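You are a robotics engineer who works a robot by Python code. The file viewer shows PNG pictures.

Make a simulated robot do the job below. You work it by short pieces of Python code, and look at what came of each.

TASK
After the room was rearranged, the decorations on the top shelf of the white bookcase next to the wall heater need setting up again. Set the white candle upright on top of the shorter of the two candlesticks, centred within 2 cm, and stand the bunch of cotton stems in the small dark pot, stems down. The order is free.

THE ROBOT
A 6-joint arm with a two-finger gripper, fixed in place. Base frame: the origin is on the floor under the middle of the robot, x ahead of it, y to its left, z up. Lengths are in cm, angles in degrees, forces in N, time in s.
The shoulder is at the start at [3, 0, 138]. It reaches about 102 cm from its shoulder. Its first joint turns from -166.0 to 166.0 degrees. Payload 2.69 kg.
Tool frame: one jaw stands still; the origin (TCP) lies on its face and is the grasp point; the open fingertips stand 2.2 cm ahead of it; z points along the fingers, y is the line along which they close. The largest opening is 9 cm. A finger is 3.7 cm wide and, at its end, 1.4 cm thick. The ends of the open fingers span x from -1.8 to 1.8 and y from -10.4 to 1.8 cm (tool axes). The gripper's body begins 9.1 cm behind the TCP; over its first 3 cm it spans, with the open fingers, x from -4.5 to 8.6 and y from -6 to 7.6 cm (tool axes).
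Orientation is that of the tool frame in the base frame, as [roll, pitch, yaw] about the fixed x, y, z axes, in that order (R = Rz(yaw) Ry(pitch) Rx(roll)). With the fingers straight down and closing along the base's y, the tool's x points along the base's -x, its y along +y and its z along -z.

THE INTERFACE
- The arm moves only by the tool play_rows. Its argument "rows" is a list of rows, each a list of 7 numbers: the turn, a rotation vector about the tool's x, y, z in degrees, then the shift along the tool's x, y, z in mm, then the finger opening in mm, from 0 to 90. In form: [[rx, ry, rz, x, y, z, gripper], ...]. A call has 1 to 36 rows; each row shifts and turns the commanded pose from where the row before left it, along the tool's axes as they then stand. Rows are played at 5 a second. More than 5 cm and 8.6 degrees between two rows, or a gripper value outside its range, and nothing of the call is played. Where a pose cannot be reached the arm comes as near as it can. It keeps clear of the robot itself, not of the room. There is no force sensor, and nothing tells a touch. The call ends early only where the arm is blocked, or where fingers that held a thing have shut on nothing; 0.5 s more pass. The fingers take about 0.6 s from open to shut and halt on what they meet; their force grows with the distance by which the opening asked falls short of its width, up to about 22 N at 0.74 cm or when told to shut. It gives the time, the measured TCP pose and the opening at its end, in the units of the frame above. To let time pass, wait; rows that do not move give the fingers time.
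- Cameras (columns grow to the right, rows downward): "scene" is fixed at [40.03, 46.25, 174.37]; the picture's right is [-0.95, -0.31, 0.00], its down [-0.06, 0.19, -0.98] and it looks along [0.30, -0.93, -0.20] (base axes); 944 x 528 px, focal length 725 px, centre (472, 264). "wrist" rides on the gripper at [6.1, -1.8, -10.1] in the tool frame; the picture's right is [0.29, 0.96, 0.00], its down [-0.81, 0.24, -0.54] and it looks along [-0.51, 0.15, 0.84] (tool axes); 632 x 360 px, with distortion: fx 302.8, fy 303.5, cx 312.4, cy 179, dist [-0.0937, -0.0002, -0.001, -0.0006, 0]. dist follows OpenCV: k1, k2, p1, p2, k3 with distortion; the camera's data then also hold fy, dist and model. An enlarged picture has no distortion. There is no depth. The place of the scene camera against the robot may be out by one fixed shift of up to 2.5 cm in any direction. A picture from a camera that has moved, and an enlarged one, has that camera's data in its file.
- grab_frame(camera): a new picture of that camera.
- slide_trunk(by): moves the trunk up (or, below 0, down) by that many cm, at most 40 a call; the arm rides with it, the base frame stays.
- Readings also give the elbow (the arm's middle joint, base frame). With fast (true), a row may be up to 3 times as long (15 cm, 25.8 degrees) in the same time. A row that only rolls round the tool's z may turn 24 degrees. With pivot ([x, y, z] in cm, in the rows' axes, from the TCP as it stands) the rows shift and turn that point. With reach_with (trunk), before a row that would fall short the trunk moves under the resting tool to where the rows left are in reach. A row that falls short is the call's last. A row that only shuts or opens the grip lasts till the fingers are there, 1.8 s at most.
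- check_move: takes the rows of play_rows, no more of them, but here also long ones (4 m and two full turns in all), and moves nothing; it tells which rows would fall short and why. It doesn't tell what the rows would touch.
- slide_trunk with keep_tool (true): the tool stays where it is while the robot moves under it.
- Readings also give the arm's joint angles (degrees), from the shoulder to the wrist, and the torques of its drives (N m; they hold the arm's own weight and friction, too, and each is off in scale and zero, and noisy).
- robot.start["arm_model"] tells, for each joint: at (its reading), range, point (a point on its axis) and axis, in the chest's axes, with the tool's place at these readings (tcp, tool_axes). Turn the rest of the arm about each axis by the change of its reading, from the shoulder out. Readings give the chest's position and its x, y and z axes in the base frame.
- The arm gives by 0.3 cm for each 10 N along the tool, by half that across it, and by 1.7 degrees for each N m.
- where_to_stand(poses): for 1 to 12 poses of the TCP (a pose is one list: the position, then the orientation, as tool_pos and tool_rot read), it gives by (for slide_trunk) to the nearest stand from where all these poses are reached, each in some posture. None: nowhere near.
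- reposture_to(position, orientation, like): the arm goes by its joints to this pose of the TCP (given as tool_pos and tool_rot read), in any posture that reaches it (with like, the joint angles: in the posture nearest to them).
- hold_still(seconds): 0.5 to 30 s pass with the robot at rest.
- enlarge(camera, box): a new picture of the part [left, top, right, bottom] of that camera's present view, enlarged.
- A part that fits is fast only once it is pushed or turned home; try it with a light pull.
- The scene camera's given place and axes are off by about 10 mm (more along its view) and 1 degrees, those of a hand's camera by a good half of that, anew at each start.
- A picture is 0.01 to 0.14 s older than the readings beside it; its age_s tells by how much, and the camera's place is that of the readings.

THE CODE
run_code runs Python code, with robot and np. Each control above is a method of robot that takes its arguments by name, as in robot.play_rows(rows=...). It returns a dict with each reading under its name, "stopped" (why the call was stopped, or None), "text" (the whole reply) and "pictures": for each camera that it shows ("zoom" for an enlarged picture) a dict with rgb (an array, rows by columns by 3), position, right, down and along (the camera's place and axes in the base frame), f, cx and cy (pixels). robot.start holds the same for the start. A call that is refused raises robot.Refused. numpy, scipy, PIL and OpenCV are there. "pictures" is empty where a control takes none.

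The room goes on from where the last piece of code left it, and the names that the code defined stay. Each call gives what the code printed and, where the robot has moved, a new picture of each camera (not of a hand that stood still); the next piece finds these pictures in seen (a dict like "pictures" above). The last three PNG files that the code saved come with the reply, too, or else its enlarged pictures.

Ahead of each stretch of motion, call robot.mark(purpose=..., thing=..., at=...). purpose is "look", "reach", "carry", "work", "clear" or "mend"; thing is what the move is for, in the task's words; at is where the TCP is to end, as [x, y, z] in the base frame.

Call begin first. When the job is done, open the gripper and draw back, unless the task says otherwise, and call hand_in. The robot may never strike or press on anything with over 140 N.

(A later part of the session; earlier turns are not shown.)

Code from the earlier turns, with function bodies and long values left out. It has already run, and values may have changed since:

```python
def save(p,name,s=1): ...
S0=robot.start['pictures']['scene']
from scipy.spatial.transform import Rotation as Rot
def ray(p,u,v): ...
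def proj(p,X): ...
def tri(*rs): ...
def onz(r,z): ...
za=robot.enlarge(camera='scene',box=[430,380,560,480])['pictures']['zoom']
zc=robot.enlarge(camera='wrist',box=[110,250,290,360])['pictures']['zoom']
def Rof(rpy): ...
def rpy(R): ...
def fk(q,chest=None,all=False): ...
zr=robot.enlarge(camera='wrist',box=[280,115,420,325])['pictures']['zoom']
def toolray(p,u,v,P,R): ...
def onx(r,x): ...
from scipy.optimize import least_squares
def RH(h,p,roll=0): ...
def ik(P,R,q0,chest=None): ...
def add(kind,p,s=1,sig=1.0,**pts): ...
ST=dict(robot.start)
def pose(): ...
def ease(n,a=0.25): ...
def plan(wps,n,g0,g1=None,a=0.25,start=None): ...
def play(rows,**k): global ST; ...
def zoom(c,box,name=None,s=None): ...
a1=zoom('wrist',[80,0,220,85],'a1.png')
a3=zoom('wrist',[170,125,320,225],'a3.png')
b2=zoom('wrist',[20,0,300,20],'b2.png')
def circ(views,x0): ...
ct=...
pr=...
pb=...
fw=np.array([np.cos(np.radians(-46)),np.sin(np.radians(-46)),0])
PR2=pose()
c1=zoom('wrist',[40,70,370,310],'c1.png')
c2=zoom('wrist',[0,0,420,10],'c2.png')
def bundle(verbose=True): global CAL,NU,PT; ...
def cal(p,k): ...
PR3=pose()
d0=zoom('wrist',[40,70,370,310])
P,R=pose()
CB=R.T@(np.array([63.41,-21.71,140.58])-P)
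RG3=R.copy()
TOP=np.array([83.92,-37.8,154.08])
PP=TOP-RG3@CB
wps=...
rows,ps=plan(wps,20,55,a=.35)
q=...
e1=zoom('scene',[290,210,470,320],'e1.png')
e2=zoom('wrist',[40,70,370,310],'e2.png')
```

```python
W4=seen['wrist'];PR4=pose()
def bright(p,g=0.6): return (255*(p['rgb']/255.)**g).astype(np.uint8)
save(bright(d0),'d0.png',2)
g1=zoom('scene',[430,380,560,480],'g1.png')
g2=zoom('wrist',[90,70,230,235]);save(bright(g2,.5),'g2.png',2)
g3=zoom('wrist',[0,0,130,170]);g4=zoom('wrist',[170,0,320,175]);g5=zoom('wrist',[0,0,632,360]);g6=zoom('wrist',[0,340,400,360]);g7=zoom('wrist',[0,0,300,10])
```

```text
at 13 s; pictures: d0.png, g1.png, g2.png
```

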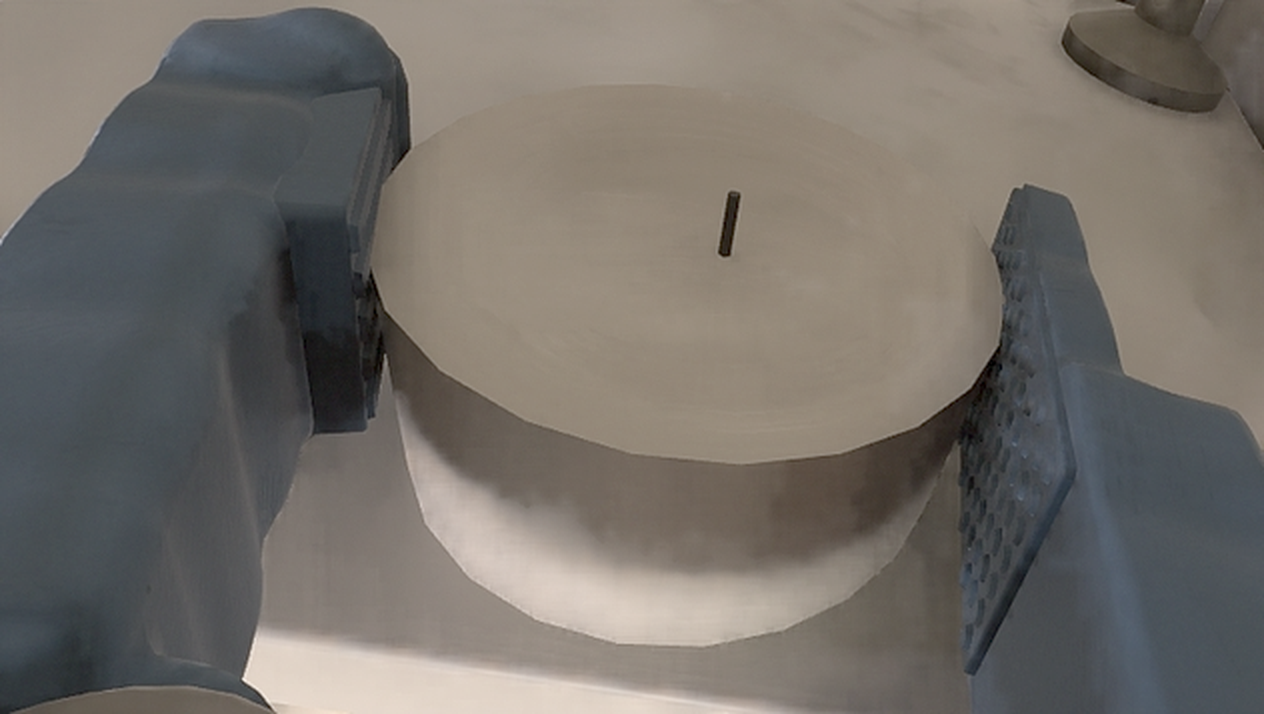

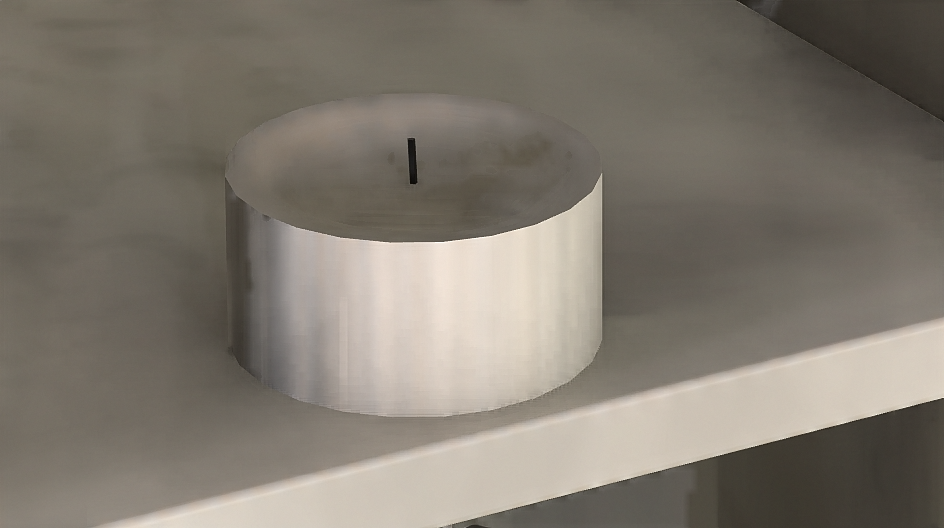

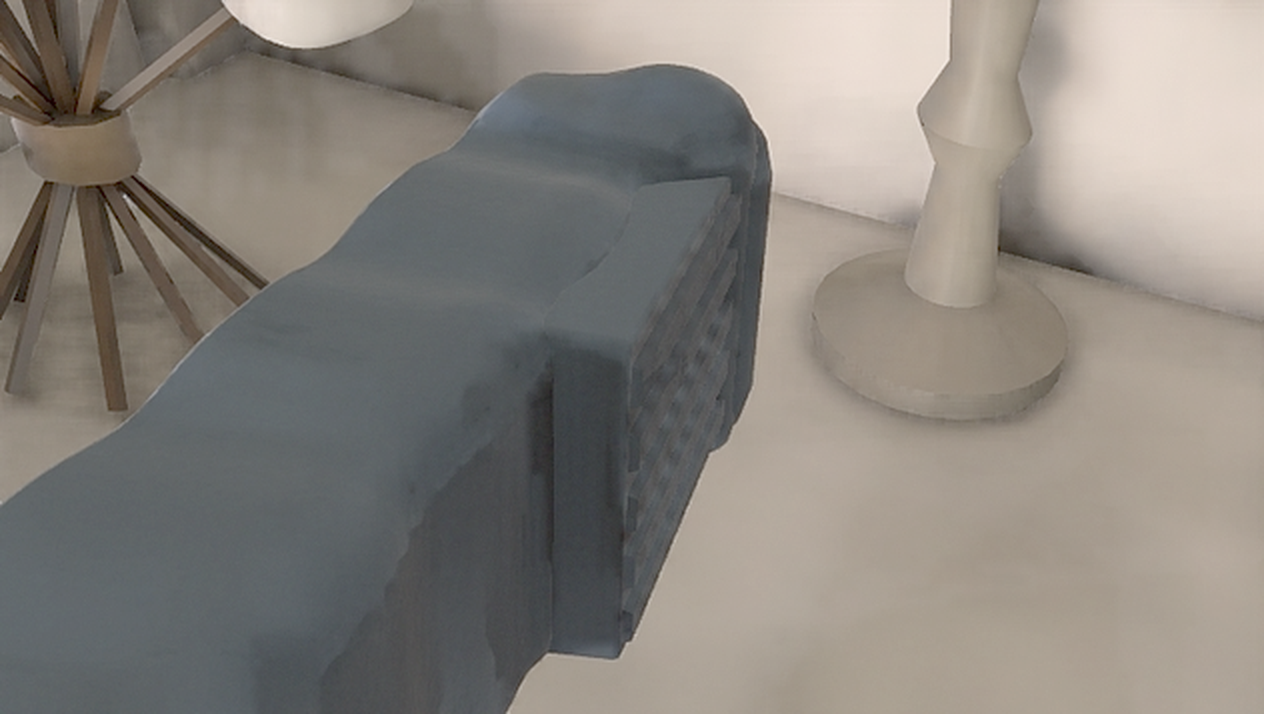

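```python
save(g7,'g7.png',2);save(g4,'g4.png',2);save(bright(g5,.7),'g5.png',2)
```

```text
at 13 s; pictures: g7.png, g4.png, g5.png
```

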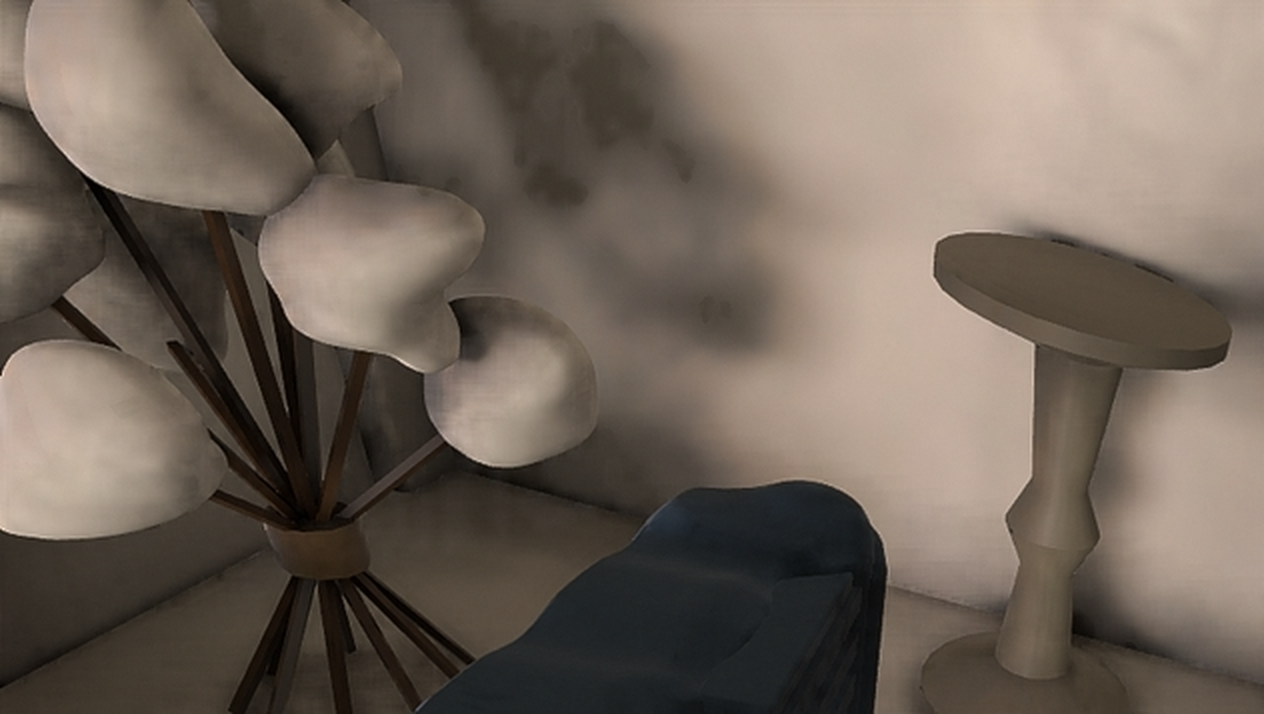

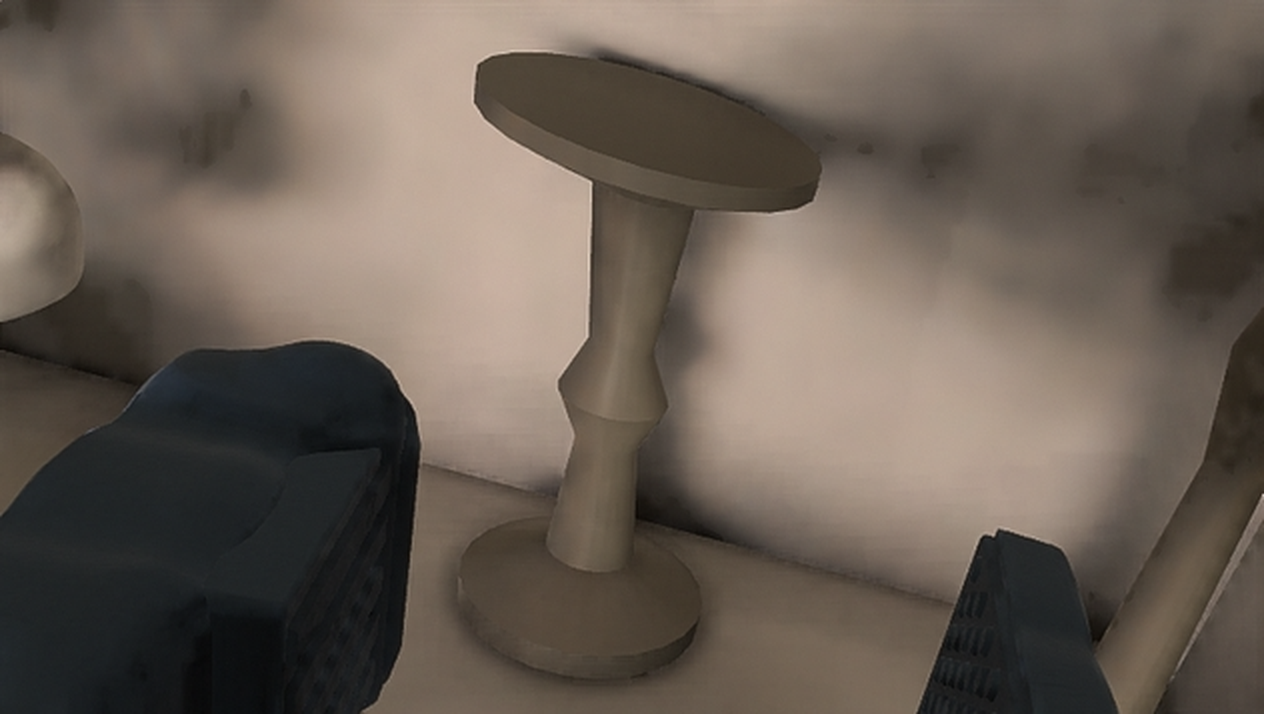

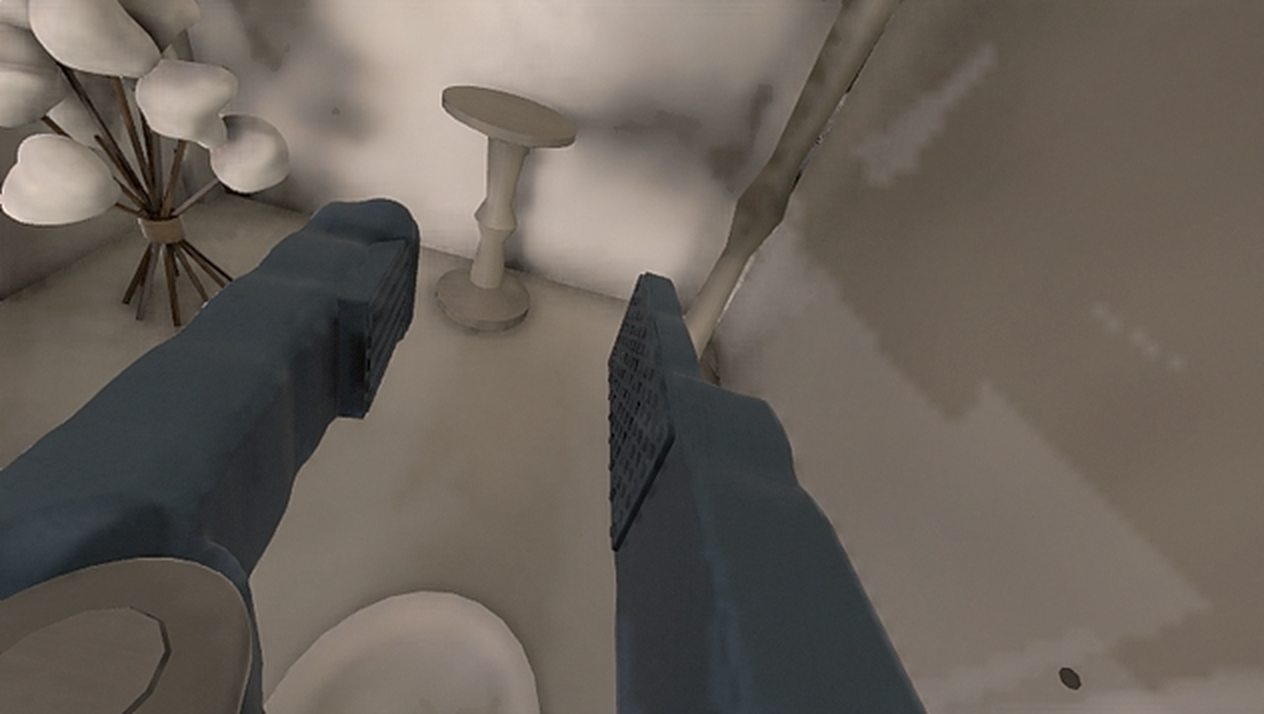

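```python
add('w',g4,2,sig=.6,knob=(613,395))
add('w',g7,2,sig=.6,band=(318,540))
add('w',e2,2,sig=.6,f1=(111,238),f2=(134,268),f3=(201,279))
bundle()
st=[(g4,'w',2,[(475,68),(490,57),(535,51),(620,64),(720,97),(790,135),(821,165),(800,185),(745,187),(660,171),(580,146),(510,110)]),(e1,'s',1,[(300,331),(576,321),(440,296),(420,355),(345,309),(530,301),(345,351),(530,343)]),(b2,'w',2,[(1042,168),(1236,228),(1140,181),(1130,216)])]
print('stick top',circ(st,[84,-37.8,154,3.6]))
def tl(p,u,v,PR,x): return onx(toolray(cal0(p),u/2,v/2,*PR),x)
def cal0(p):
    C=np.stack([p['right'],p['down'],p['along']],1);q=dict(p);T=CAL['w']
    q['position']=np.array(p['position'])+C@T[:3]
    q['right'],q['down'],q['along']=(C@Rot.from_rotvec(np.radians(T[3:])).as_matrix()).T
    return q
for g,p,PR,pts in [(9.01,c1,PR2,[(266,73),(251,205),(285,434)]),(8.02,d0,PR3,[(381,88),(346,207),(366,430)]),(5.54,e2,PR4,[(603,128),(535,240),(530,440)])]:
    a,b,c=[tl(p,u,v,PR,x) for (u,v),x in zip(pts,(1.4,1.4,-1.4))]
    print(g,a,b,c,'tilt',np.degrees(np.arctan2(b[1]-a[1],a[2]-b[2])).round(1))
def fitc(p,pts,z,r=3.77,k='w',s=2):
    X=np.array([onz(ray(cal0(p) if k=='w' else cal(p,k),u/s,v/s),z)[:2] for u,v in pts])
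    f=least_squares(lambda x:np.linalg.norm(X-x[:2],axis=1)-x[2],np.r_[X.mean(0),r]);return f.x
for p,PR,pts in [(c1,PR2,ct[-1][3]),(d0,PR3,[(372,270),(387,308),(438,370),(528,420),(635,454),(742,464),(845,453),(925,423),(975,385),(1002,310),(640,85),(500,100)])]:
    x=fitc(p,pts,144.17);print(x.round(2),(PR[1].T@(np.r_[x[:2],144.17]-PR[0])).round(2))
print('wick move',onz(ray(cal(g1,'s'),413.5,182),143.77)-onz(ray(cal(za,'s'),421.5,191),143.77))
print(fitc(g1,[(225,170),(602,170),(412,93),(412,242),(300,229),(540,222)],144.17,k='s',s=1),fitc(za,ct[0][3],144.17,k='s',s=1))
print(fitc(g5,[(268,705),(300,655),(350,612),(420,591),(480,605),(520,645),(538,705)],144.17))
```

```text
scene [-1.6  -0.15  0.22  0.46 -0.57  0.6 ] wrist [-0.44  0.07  0.22  1.14  0.76  0.03] [0.11 0.1  0.23 0.22 0.19 0.33] cost 19.7
[-0.01 -0.01  0.    0.07  0.01 -0.02]
[ 0.02 -0.06  0.    0.15 -0.06 -0.04]
[-0.06  0.06  0.   -0.02  0.1   0.09]
[ 0.02  0.01 -0.   -0.02  0.05 -0.02]
band [ 89.78 -22.24 145.39] [0.3  0.2  0.21] [0.5, 0.5, 0.2, 0.4]
f1 [ 90.25 -19.82 140.84] [0.34 0.19 0.25] [0.2, 0.1, 0.1, 0.3]
f2 [ 88.55 -20.07 140.88] [0.32 0.18 0.24] [0.3, 0.1, 0.5, 0.1]
f3 [ 87.48 -21.34 140.85] [0.31 0.18 0.24] [0.3, 0.3, 0.1, 0.1]
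f4 [ 87.41 -23.02 140.88] [0.39 0.2  0.25] [0.3, 0.1, 0.4]
f5 [ 88.43 -24.34 140.87] [0.41 0.21 0.26] [0.3, 0.2, 0.4]
h3 [ 53.13 -33.99 157.98] [0.27 1.05 0.25] [0.0, 0.0]
h4 [ 53.1  -33.95 164.37] [0.23 0.74 0.18] [0.1, 0.3]
heat [ 36.43 -70.84 163.91] [0.5  2.97 0.37] [0.1, 0.1]
hl [ 81.79  -5.08 151.63] [0.76 0.21 0.37] [0.1, 0.2]
knob [ 84.   -37.83 147.32] [0.32 0.28 0.21] [0.3, 0.5, 0.5, 0.3, 0.4]
lab [ 45.34 -61.35 162.77] [0.28 2.79 0.29] [0.1, 0.1]
sfr [ 49.96 -29.4  140.51] [0.15 0.27 0.24] [0.1, 0.1]
stop [ 83.87 -37.6  154.08] [0.39 0.39 0.21] [0.1, 0.1]
wickb [ 63.43 -21.7  143.76] [0.17 0.16 0.18] [0.2, 0.3, 0.5, 0.2]
wickt [ 63.49 -21.75 144.68] [0.17 0.16 0.17] [0.2, 0.4, 0.7, 0.3]
stick top (array([ 83.94, -37.77, 154.06,   3.74]), np.float64(0.09))
9.01 [ 1.4  -9.06 -0.46] [ 1.4  -7.37 -3.17] [-1.4  -7.44 -3.12] tilt 31.9
8.02 [ 1.4  -7.7  -0.65] [ 1.4  -6.51 -3.28] [-1.4  -6.62 -3.13] tilt 24.3
5.54 [ 1.4  -5.56  0.08] [ 1.4  -5.1  -2.92] [-1.4  -5.19 -2.66] tilt 8.7
[ 63.5  -21.78   3.82] [ 0.87 -4.41 -0.51]
[ 63.23 -21.82   3.73] [ 0.75 -3.65 -0.63]
wick move [ 0.28808545 -0.38048284  0.        ]
[ 63.72637879 -22.06206707   3.76854441] [ 63.42946928 -21.66410335   3.74616645]
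[ 63.87433205 -22.00542179   3.72038766]
at 13 s; pictures: none, as the robot has not moved
```

```python
CAN=np.array([63.74,-22.09,142.9]);RG=RH(-46,0)
PG=CAN+4.3*RG[:,1]-0.45*RG[:,2]
rows,ps=plan([(PG-1.0*fw+[0,0,5],RG),(PG,RG)],13,90,a=.4)
for i,g in enumerate([62,72,82]): rows[i][6]=g
print(PG,robot.check_move(rows=rows)['text'])
robot.mark(purpose='mend',thing='white candle',at=PG.tolist())
r=play(rows)
PR5=pose();h1=zoom('wrist',[40,70,370,310]);save(bright(h1),'h1.png',2);h2=zoom('scene',[420,370,580,480],'h2.png')
```

```text
[ 60.33424259 -24.75332808 142.9       ] every row is in reach
clock: 16.1
tool_pos: [60.22, -24.7, 142.8]
tool_rot: [-178.9, -89.8, -46.9]
finger_gap: 9.01
joint angles: [10.6, 22.6, 0.0, 128.1, -141.1, 66.4, -17.8]
joint torques: [-0.93, -20.66, -0.13, -8.35, -0.54, 1.71, 0.1]
elbow: [21.68, -3.39, 173.74]
joints allow a turn about the tool's z of: [190.0, -150.0]
trunk travel left (down, up): [-44.8, 9.2]
chest position: [0.47, -0.06, 137.82]
chest axes: [[1.0, 0.0, -0.0027], [0.0, 1.0, 0.0006], [0.0027, -0.0006, 1.0]]
at 16 s; pictures: scene, wrist, h1.png, h2.png
```

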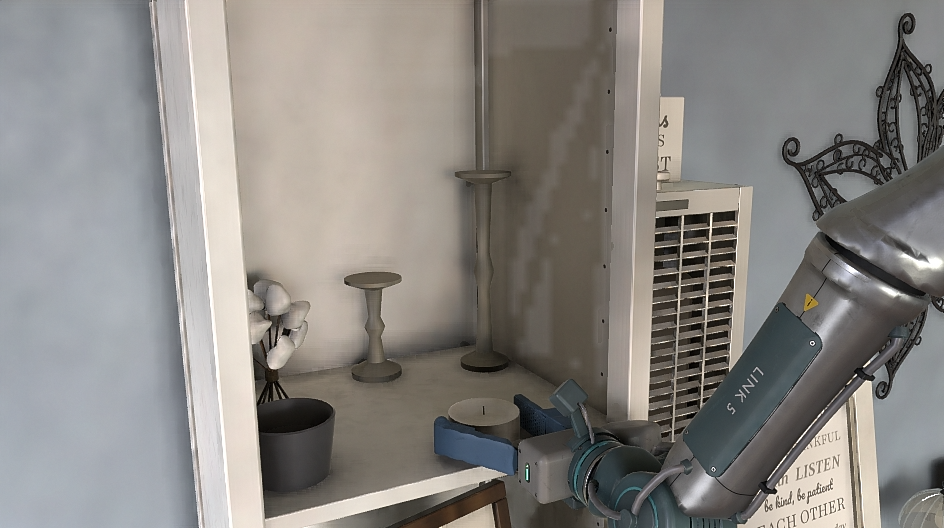

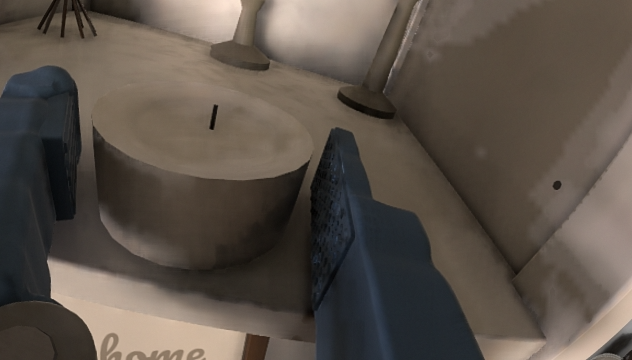

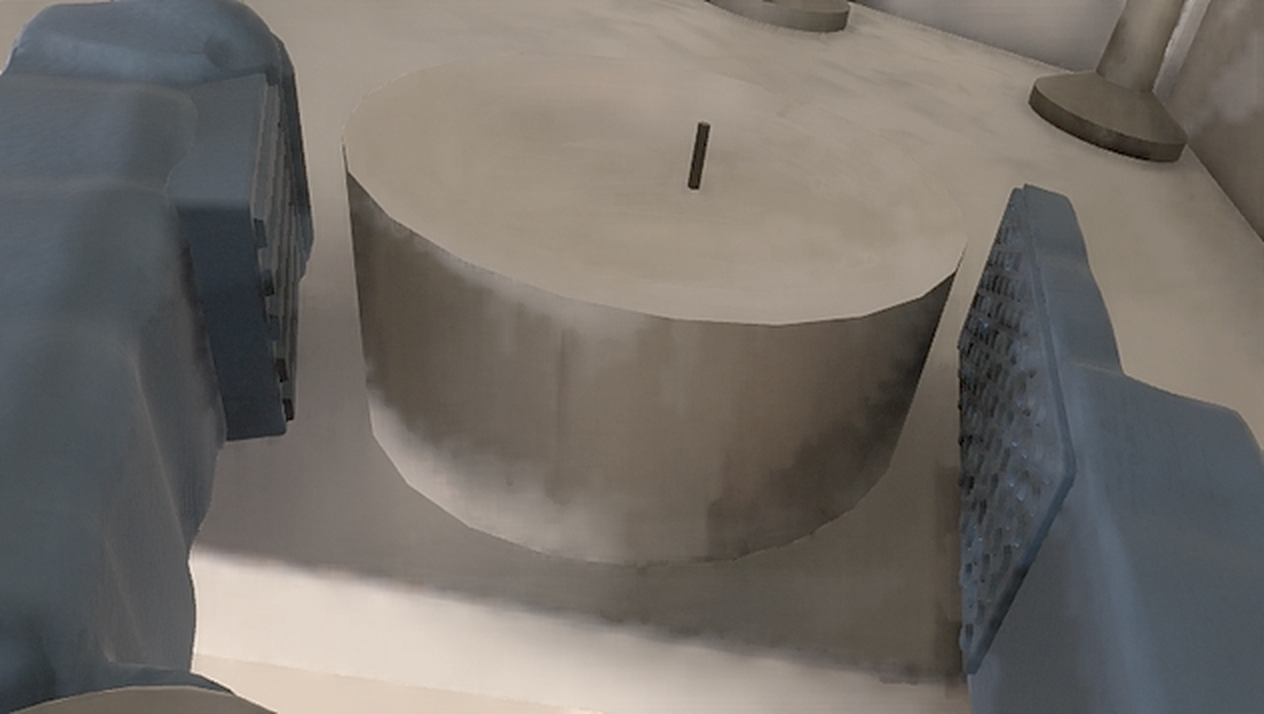

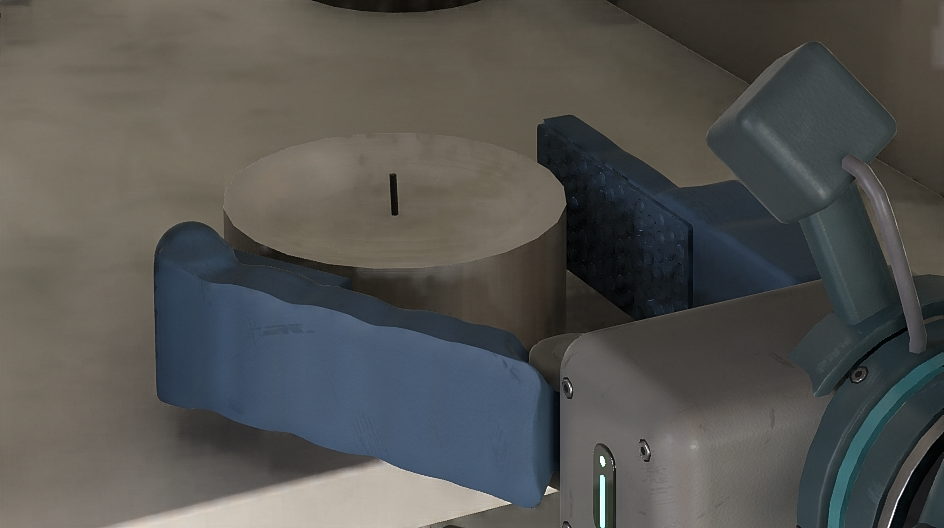

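```python
wk=tri(ray(cal0(h1),693.5/2,187/2),ray(cal(h2,'s'),395,213));print(wk,PR5[1].T@(wk[0]-PR5[0]))
P,R=pose()
robot.mark(purpose='mend',thing='white candle',at=(P-0.5*R[:,1]+[0,0,1.1]).tolist())
r=play([[0,0,0,0,-2.5,0,86],[0,0,0,0,-2.5,0,81],[0,0,0,0,0,0,0],[0,0,0,0,0,0,0],[0,0,0,2,0,0,0],[0,0,0,3.5,0,0,0],[0,0,0,3.5,0,0,0],[0,0,0,2,0,0,0]])
PR6=pose();i1=zoom('wrist',[40,70,370,310]);save(bright(i1),'i1.png',2);i2=zoom('scene',[420,370,580,480],'i2.png')
```

```text
(array([ 63.66, -21.94, 143.79]), [0.06, 0.06]) [ 0.99116408 -4.39041455  0.41611753]
clock: 18.5
tool_pos: [60.74, -24.39, 144.01]
tool_rot: [63.6, -89.6, 70.7]
finger_gap: 7.61
joint angles: [10.1, 21.7, 0.0, 127.3, -140.2, 65.6, -19.5]
joint torques: [-1.08, -21.64, 0.08, -8.89, -0.53, 1.9, 0.14]
elbow: [21.38, -3.42, 174.56]
joints allow a turn about the tool's z of: [190.0, -150.0]
trunk travel left (down, up): [-44.8, 9.2]
chest position: [0.46, -0.06, 137.82]
chest axes: [[1.0, 0.0, -0.0027], [0.0, 1.0, 0.0006], [0.0027, -0.0006, 1.0]]
at 19 s; pictures: scene, wrist, i1.png, i2.png
```

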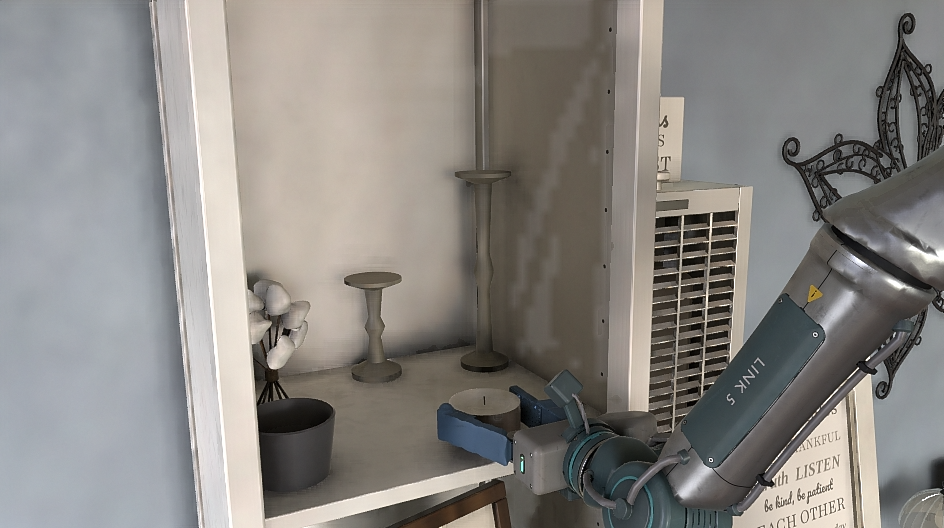

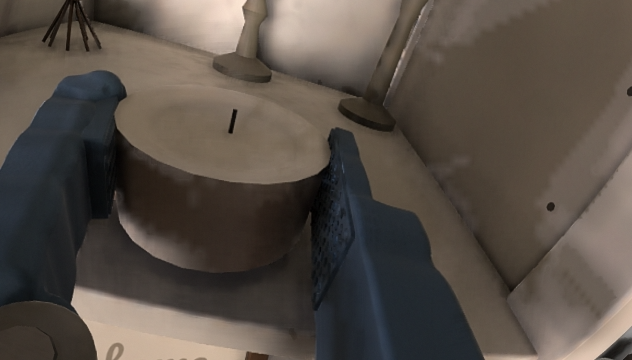

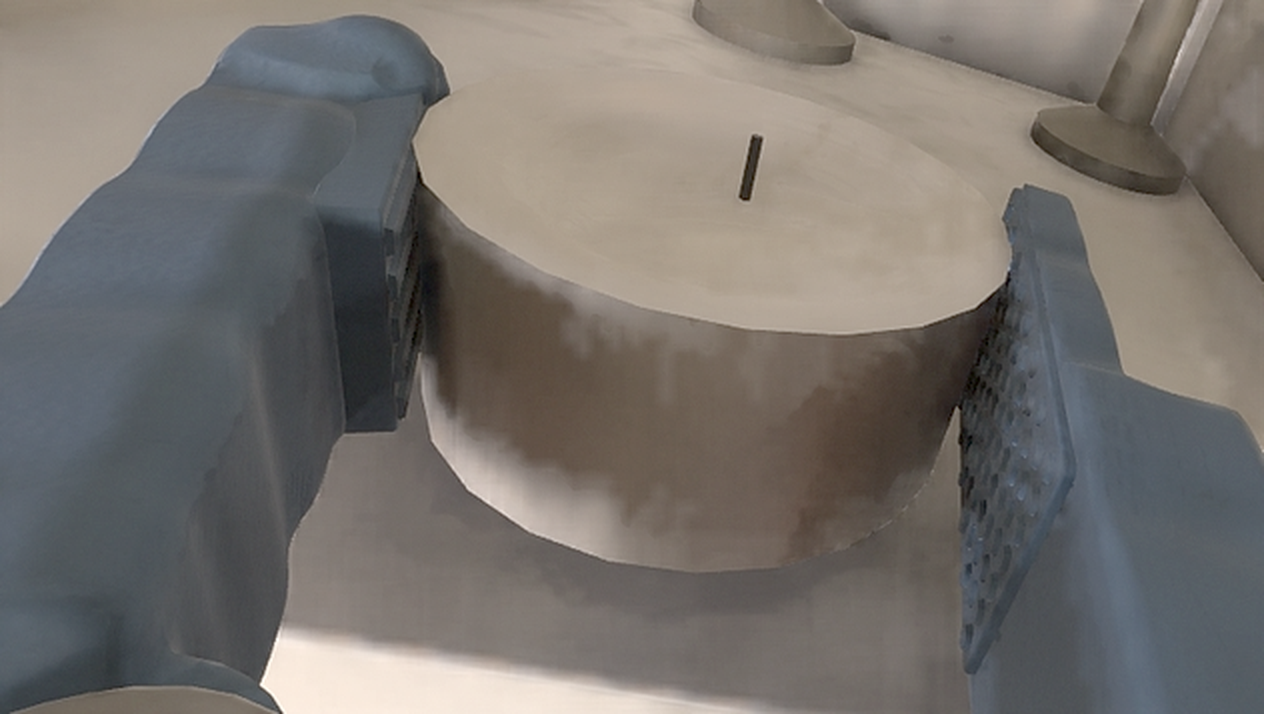

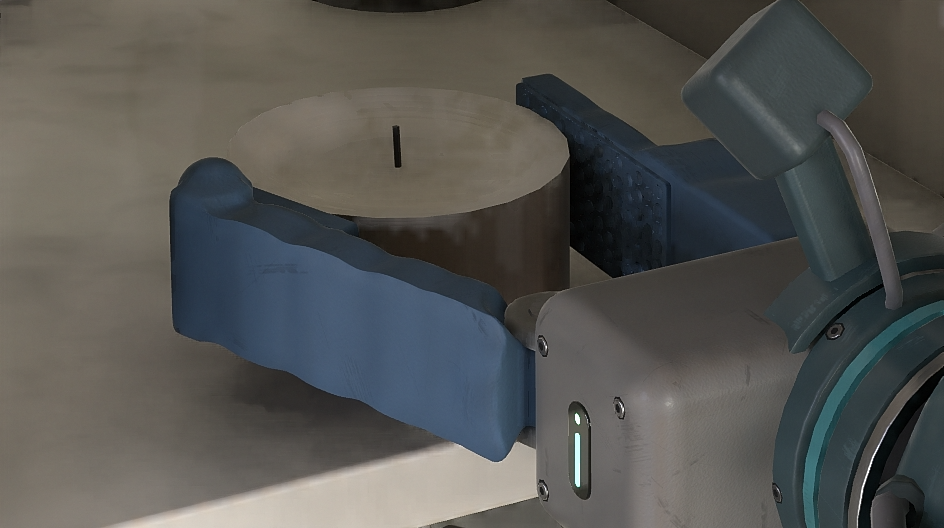

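```python
P,R=pose()
wk=tri(ray(cal0(i1),744.5/2,199/2),ray(cal(i2,'s'),398,166));WK=R.T@(wk[0]-P);print(wk,WK)
CB=WK+[-3.19,0,0];RC=RH(-46,0)
TOP=np.array([83.95,-37.78,154.06]);PP=TOP-RC@CB;print(PP)
wps=[(P+[0,0,3.5]+0.05*(PP-P)*[1,1,0],RC),(np.r_[(P+0.5*(PP-P))[:2],PP[2]+1.5],RC),(np.r_[(P+0.8*(PP-P))[:2],PP[2]+2.4],RC),(PP+[0,0,1.4],RC)]
rows,ps=plan(wps,22,0,a=.35)
c=robot.check_move(rows=rows);print(c['text'])
if 'every row' in c['text']:
    robot.mark(purpose='carry',thing='white candle',at=PP.tolist())
    r=play(rows)
    PR7=pose();j1=zoom('scene',[290,210,470,320],'j1.png')
    j2=zoom('wrist',[40,70,370,310]);save(bright(j2),'j2.png',2)
    j3=zoom('wrist',[60,240,360,360]);save(bright(j3),'j3.png',2)
```

```text
(array([ 63.7 , -22.34, 144.71]), [0.07, 0.07]) [ 0.72032015 -3.545761    0.60234359]
[ 80.98096998 -39.80980285 156.52967985]
every row is in reach
clock: 24.0
tool_pos: [80.71, -39.93, 157.74]
tool_rot: [-120.0, -89.7, -106.3]
finger_gap: 7.61
joint angles: [20.4, 38.2, 0.0, 71.9, -125.4, 32.4, -49.6]
joint torques: [-1.72, -31.91, -0.1, -13.26, -0.69, 1.4, 0.19]
elbow: [29.28, -9.9, 167.61]
joints allow a turn about the tool's z of: [220.0, -120.0]
trunk travel left (down, up): [-44.8, 9.2]
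chest position: [0.49, -0.24, 137.98]
chest axes: [[1.0, 0.0, -0.0037], [0.0, 1.0, 0.0013], [0.0037, -0.0013, 1.0]]
at 24 s; pictures: scene, wrist, j1.png, j2.png, j3.png
```

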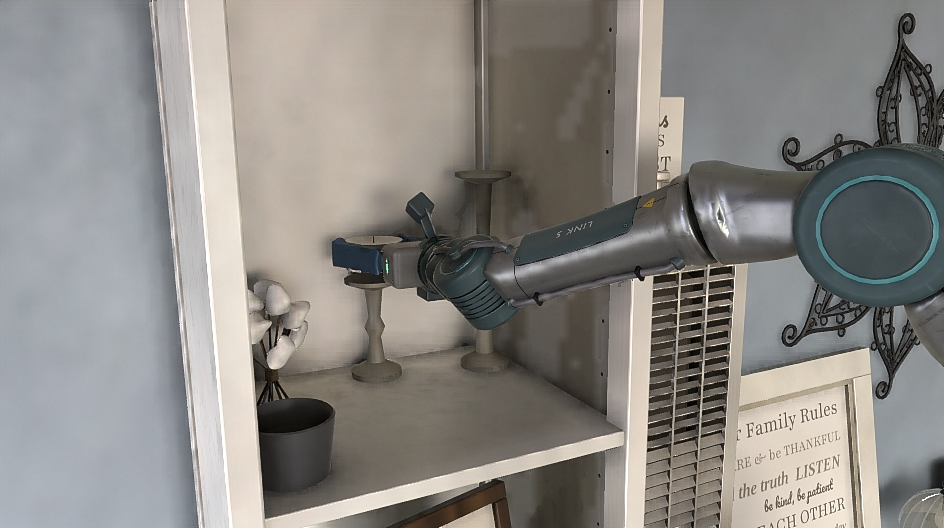

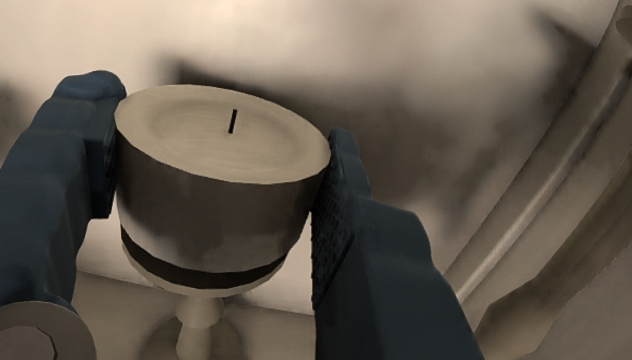

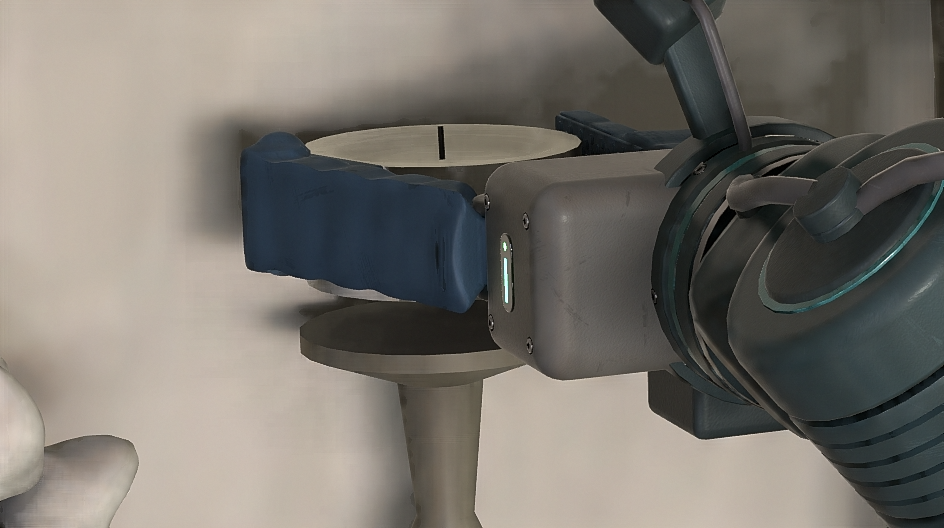

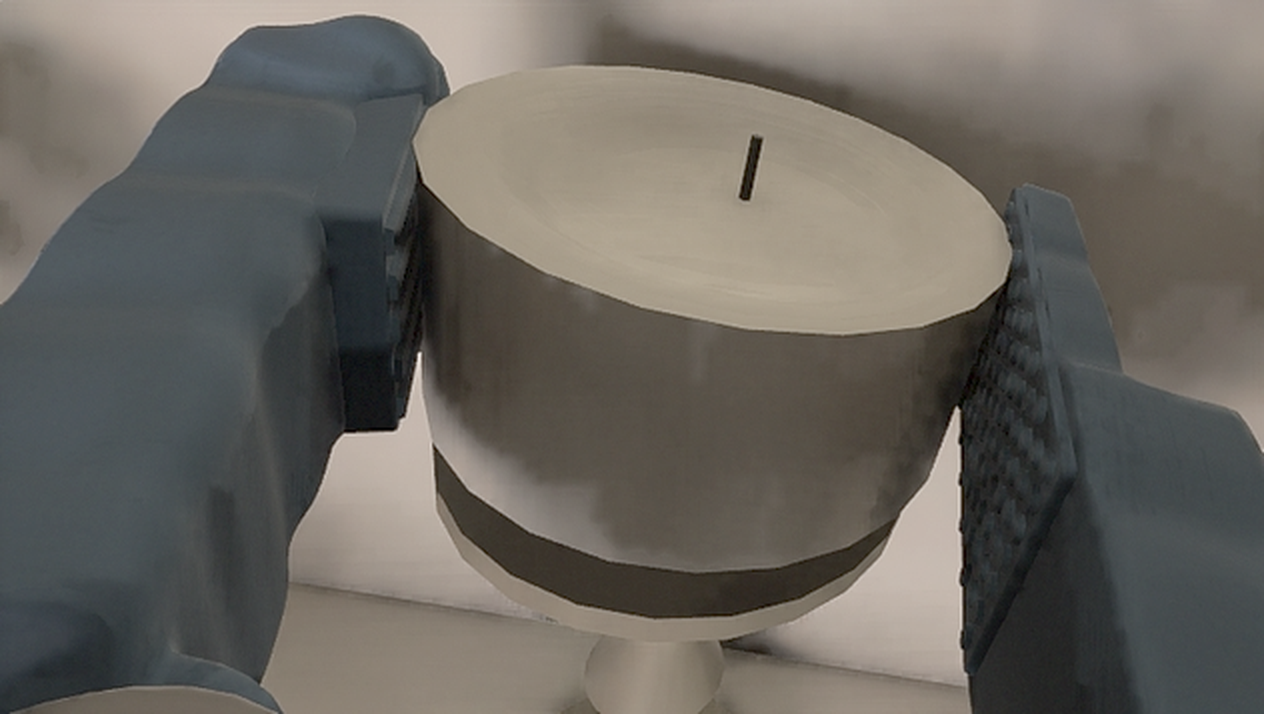

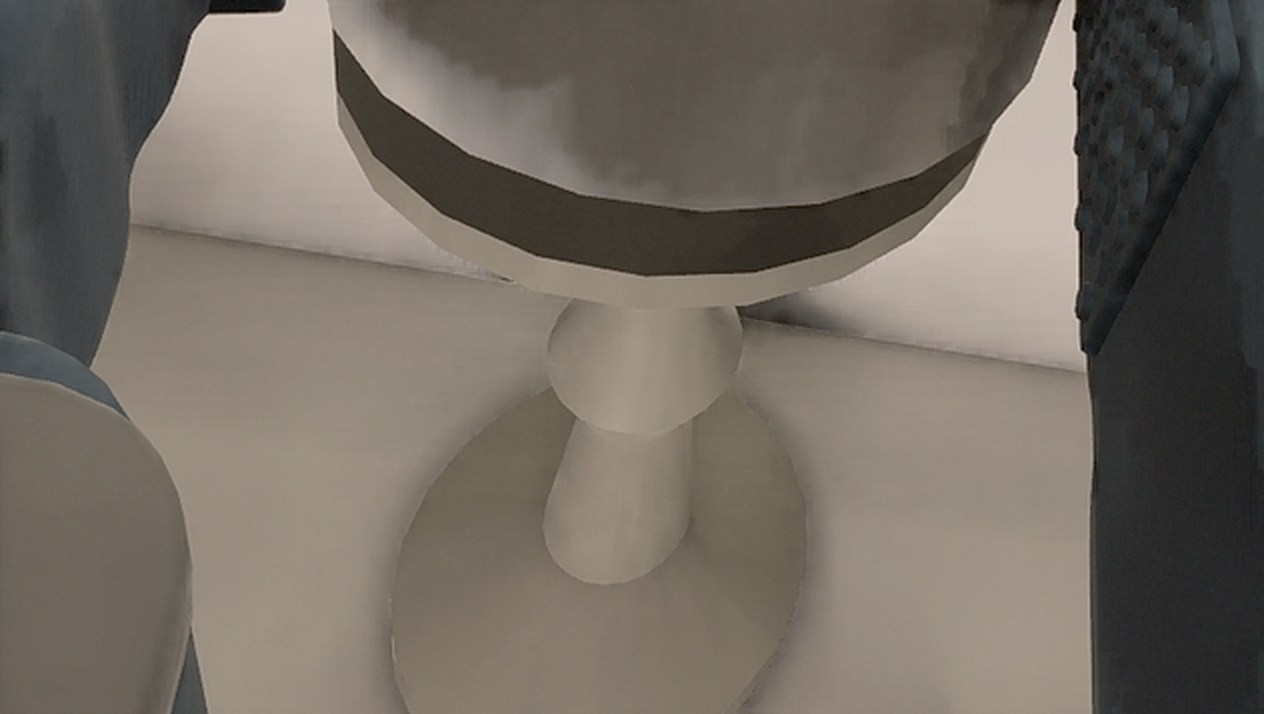

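```python
def circr(views,x0,r):
    rs=[ray(cal(p,k),u/s,v/s) for p,k,s,pts in views for u,v in pts]
    th=np.linspace(0,2*np.pi,4001)
    def f(x):
        C=np.stack([x[0]+r*np.cos(th),x[1]+r*np.sin(th),x[2]+0*th],1)
        return [np.linalg.norm(np.cross(C-q[0],q[1]),axis=1).min()*np.sign(np.linalg.norm(onz(q,x[2])[:2]-x[:2])-r) for q in rs]
    s=least_squares(f,x0,diff_step=1e-4);return s.x.round(2),np.abs(s.fun).max().round(2)
pl=circr([(j2,'w',2,[(437,490),(461,532),(508,572),(575,602),(654,617),(733,615),(805,595),(858,562)]),(j1,'s',1,[(300,331),(420,355),(345,309),(345,351)]),(e1,'s',1,[(576,321),(440,296),(530,301),(530,343)])],TOP,3.74)
cbm=circr([(j2,'w',2,[(431,440),(467,490),(528,532),(608,561),(697,573),(783,566),(854,543),(903,508)]),(j1,'s',1,[(307,281),(340,296),(390,301)])],TOP+[0,0,1.2],3.79)
ctp=circr([(j2,'w',2,[(422,182),(465,228),(545,274),(645,308),(748,329),(843,335),(925,326),(982,305),(1012,255),(600,65),(800,98),(465,86)]),(j1,'s',1,[(305,147),(581,142),(440,124),(440,166)])],TOP+[0,0,4.8],3.76)
print(pl,cbm,ctp,tri(ray(cal0(j2),744.5/2,199/2),ray(cal(j1,'s'),442,158)))
```

```text
(array([ 83.96, -37.76, 154.08]), np.float64(0.04)) (array([ 83.56, -37.59, 155.59]), np.float64(0.05)) (array([ 83.55, -37.61, 159.08]), np.float64(0.1)) (array([ 83.49, -37.52, 158.74]), [0.04, 0.04])
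at 24 s; pictures: none, as the robot has not moved
```

```python
P,R=pose();PP=P+[0.40,-0.16,-1.47]
rows,ps=plan([(P+[0.36,-0.14,-0.8],R),(PP,R)],6,0,a=.5)
robot.mark(purpose='carry',thing='white candle',at=PP.tolist())
r=play(rows)
k1=zoom('scene',[290,210,470,320],'k1.png')
k2=zoom('wrist',[40,70,370,310]);save(bright(k2),'k2.png',2)
```

```text
clock: 25.4
tool_pos: [81.13, -40.13, 156.43]
tool_rot: [-107.0, -89.8, -119.4]
finger_gap: 7.61
joint angles: [20.3, 39.5, 0.0, 71.8, -126.9, 33.2, -47.8]
joint torques: [-1.36, -31.78, -0.25, -13.12, -0.7, 1.28, 0.18]
elbow: [30.24, -10.07, 166.78]
joints allow a turn about the tool's z of: [220.0, -120.0]
trunk travel left (down, up): [-44.8, 9.2]
chest position: [0.5, -0.25, 137.98]
chest axes: [[1.0, 0.0, -0.0038], [0.0, 1.0, 0.0014], [0.0038, -0.0014, 1.0]]
at 25 s; pictures: scene, wrist, k1.png, k2.png
```

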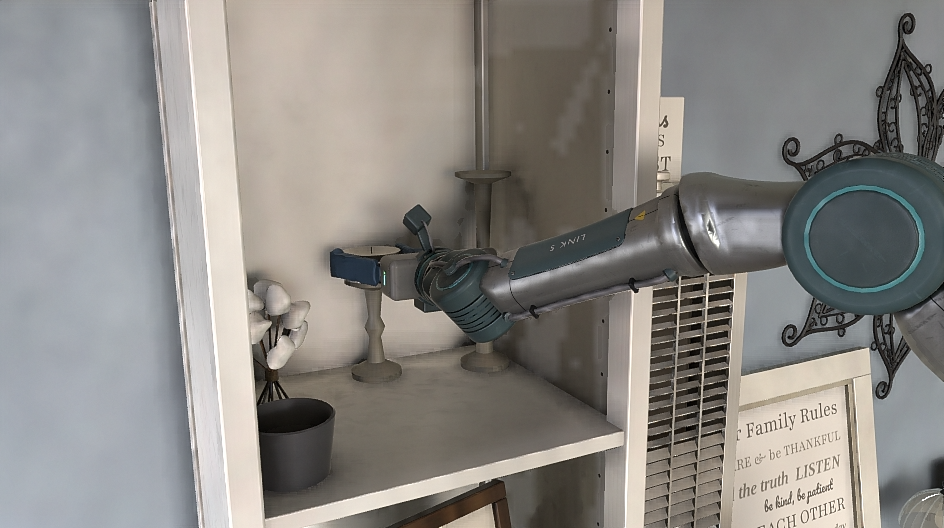

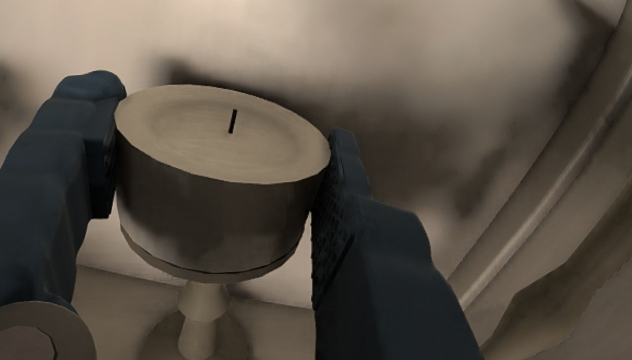

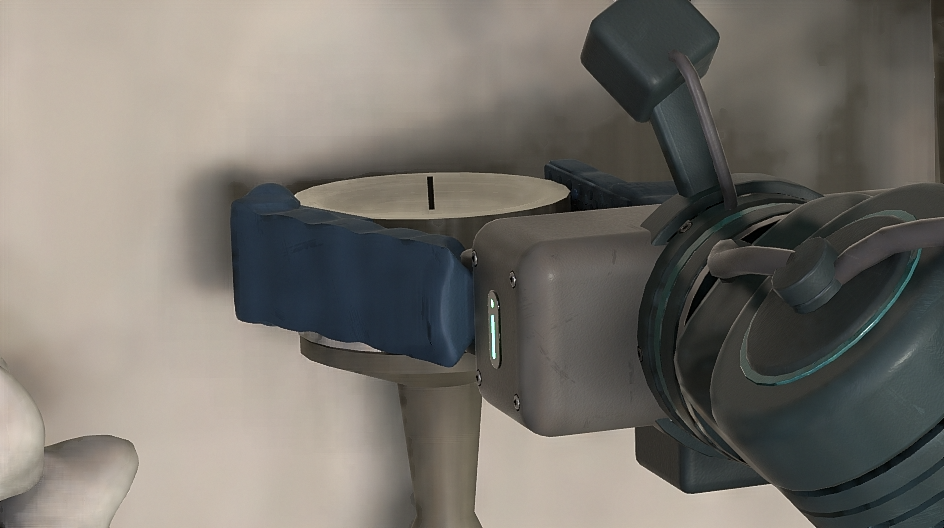

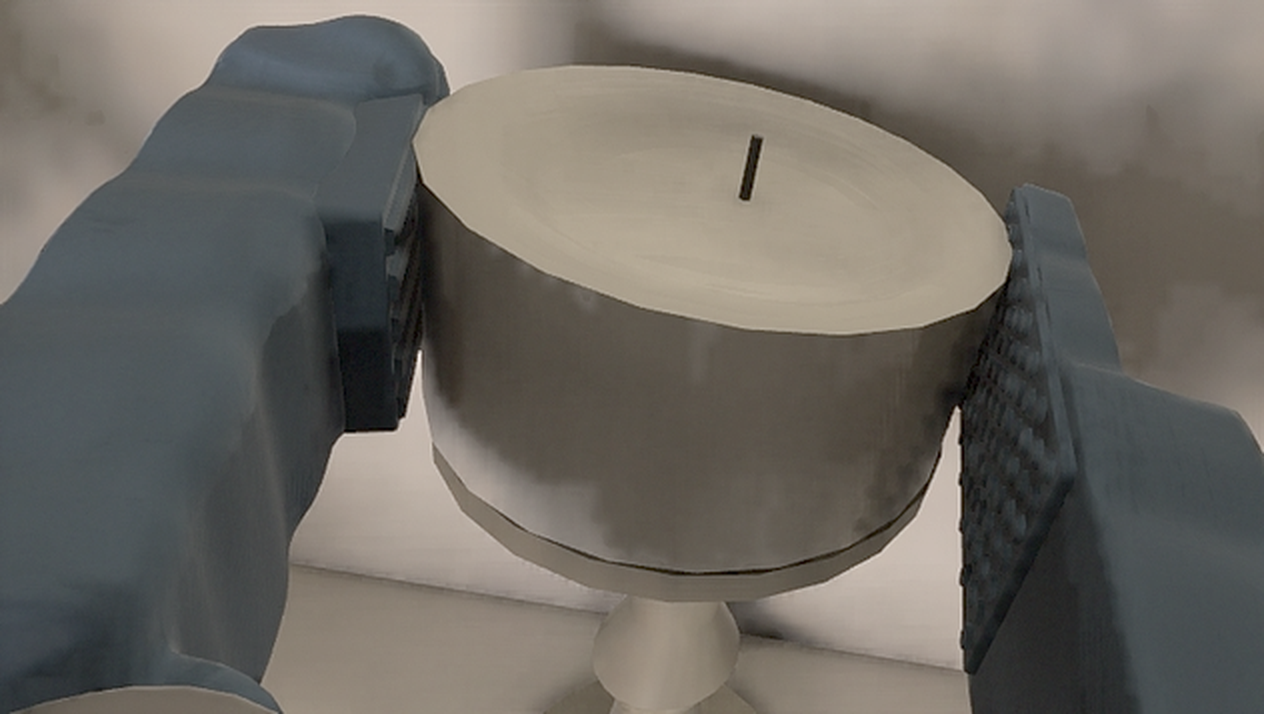

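```python
ZS=140.58
fe=[onz(ray(cal(a3,'w'),u/2,v/2),ZS) for u,v in [(0,468),(1100,686)]]+[onz(ray(cal(zr,'w'),430/2,450/2),ZS),onz(ray(cal(zr,'w'),428/2,472/2),ZS),onz(ray(cal(S0,'s'),265,519),ZS)]
print(np.round(fe,2))
O=PT['sfr'].copy();d=fe[3]-O;ang=np.arctan2(d[1],d[0]);print(np.degrees(ang))
U=np.array([np.cos(ang),np.sin(ang),0]);Wd=np.array([np.sin(ang),-np.cos(ang),0])
def uw(X): X=np.array(X,float);return np.stack([(X-O)@U,(X-O)@Wd,X[...,2]],-1).round(2)
print(uw(fe))
for p,s,pts in [(a1,2,[(320,503),(440,428),(555,355)]),(c2,2,[(0,57),(160,50),(335,46)]),(g7,2,[(0,683),(130,612),(265,545)]),(zc,1.5,[(445,221),(583,168),(830,70)])]:
    print(uw([onz(ray(cal(p,'w'),u/s,v/s),ZS) for u,v in pts]).tolist())
a=circ(pr,[79,-10,147,5]);b=circ(pb,[79,-10,140.4,4]);print(a,b,uw(a[0][:3]),uw(PT['band']),uw(PT['hl']))
AX=PT['band']
def lat(p,k,s,u,v):
    o,d=ray(cal(p,k),u/s,v/s);h=d[:2]/np.linalg.norm(d[:2]);n=np.array([-h[1],h[0]])
    t=(AX[:2]-o[:2])@h/np.linalg.norm(d[:2])
    return [round(float(x),2) for x in (np.degrees(np.arctan2(h[1],h[0])),(o[:2]-AX[:2])@n,o[2]+t*d[2])]
print([lat(b2,'w',2,*x) for x in [(478,140),(497,10),(515,200),(541,295),(828,260),(799,158),(597,70),(712,120),(744,58)]])
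print([lat(zc,'w',1.5,*x) for x in [(450,238),(423,350),(361,420),(343,480)]])
print([lat(g5,'w',2,*x) for x in [(2,200),(30,20),(160,55),(200,15)]])
```

```text
[[ 66.03 -13.47 140.58]
 [ 55.27 -24.3  140.58]
 [ 75.75  -2.23 140.58]
 [ 77.42  -1.9  140.58]
 [ 77.35  -2.07 140.58]]
45.03579070135021
[[ 2.2640e+01  1.1000e-01  1.4058e+02]
 [ 7.3600e+00  1.6000e-01  1.4058e+02]
 [ 3.7450e+01 -9.5000e-01  1.4058e+02]
 [ 3.8870e+01 -0.0000e+00  1.4058e+02]
 [ 3.8700e+01  7.0000e-02  1.4058e+02]]
[[39.63, 22.81, 140.58], [39.65, 27.58, 140.58], [39.7, 33.05, 140.58]]
[[39.92, 22.56, 140.58], [39.65, 27.69, 140.58], [38.88, 35.41, 140.58]]
[[39.76, 21.26, 140.58], [39.84, 24.66, 140.58], [39.72, 28.79, 140.58]]
[[39.68, 26.26, 140.58], [39.78, 17.85, 140.58], [39.75, 3.9, 140.58]]
(array([ 79.69,  -9.96, 146.65,   4.46]), np.float64(0.22)) (array([ 79.64, -10.01, 140.61,   3.69]), np.float64(0.05)) [ 34.77   7.3  146.65] [ 33.21  23.12 145.39] [ 39.71   5.34 151.63]
[[-15.57, 4.4, 151.47], [-16.74, 3.43, 154.92], [-16.46, 3.67, 149.95], [-16.87, 3.32, 147.17], [-27.57, -5.53, 150.05], [-26.44, -4.6, 152.95], [-19.62, 1.05, 153.98], [-23.35, -2.05, 153.38], [-24.54, -3.03, 155.31]]
[[-8.17, 3.83, 145.6], [-7.49, 4.48, 150.64], [-8.77, 3.26, 153.73], [-8.54, 3.48, 155.91]]
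[[5.45, 4.55, 147.29], [-0.31, 1.68, 153.9], [-7.03, -1.68, 153.28], [-10.27, -3.29, 155.08]]
at 25 s; pictures: none, as the robot has not moved
```

```python
P,R=pose()
robot.mark(purpose='carry',thing='white candle',at=(P-[0,0,.1]).tolist())
r=play([[0,0,0,-1.0,0,0,0]])
P,R=pose()
Pa=P+0.5*R[:,1];Pb=Pa-15*R[:,2]+[0,0,2.0]
rows=[[0,0,0,0,0,0,82],[0,0,0,0,2.5,0,90],[0,0,0,0,2.5,-1,90]]
r2,ps=plan([(Pa-6*R[:,2]+[0,0,.3],R),(Pb,R)],9,90,start=(Pa-0.1*R[:,2],R),a=.45)
robot.mark(purpose='clear',thing='white candle',at=Pb.tolist())
r=play(rows+r2)
PR8=pose()
l1=zoom('scene',[290,210,470,320],'l1.png')
l2=zoom('wrist',[0,0,60,170]);save(bright(l2,.8),'l2.png',2)
l3=zoom('scene',[100,0,700,40],'l3.png')
```

```text
clock: 25.9
tool_pos: [81.1, -40.12, 156.42]
tool_rot: [-68.0, -89.7, -158.2]
finger_gap: 7.61
joint angles: [20.4, 39.5, 0.0, 71.9, -127.5, 33.3, -47.2]
joint torques: [-0.61, -28.84, -0.3, -10.56, -0.4, 0.98, 0.14]
elbow: [30.08, -9.85, 166.57]
joints allow a turn about the tool's z of: [220.0, -120.0]
trunk travel left (down, up): [-44.8, 9.2]
chest position: [0.5, -0.23, 137.99]
chest axes: [[1.0, 0.0, -0.0037], [0.0, 1.0, 0.0012], [0.0037, -0.0012, 1.0]]
clock: 29.2
tool_pos: [70.54, -29.5, 158.24]
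tool_rot: [-79.0, -89.7, -147.2]
finger_gap: 9.0
joint angles: [13.6, 20.5, 0.0, 100.8, -129.3, 44.1, -41.1]
joint torques: [-0.69, -23.68, -0.12, -11.13, -0.69, 1.23, 0.12]
elbow: [20.47, -4.39, 174.54]
joints allow a turn about the tool's z of: [210.0, -130.0]
trunk travel left (down, up): [-44.8, 9.2]
chest position: [0.52, -0.2, 137.91]
chest axes: [[1.0, 0.0, -0.003], [0.0, 1.0, 0.0007], [0.003, -0.0007, 1.0]]
at 29 s; pictures: scene, wrist, l1.png, l2.png, l3.png
```

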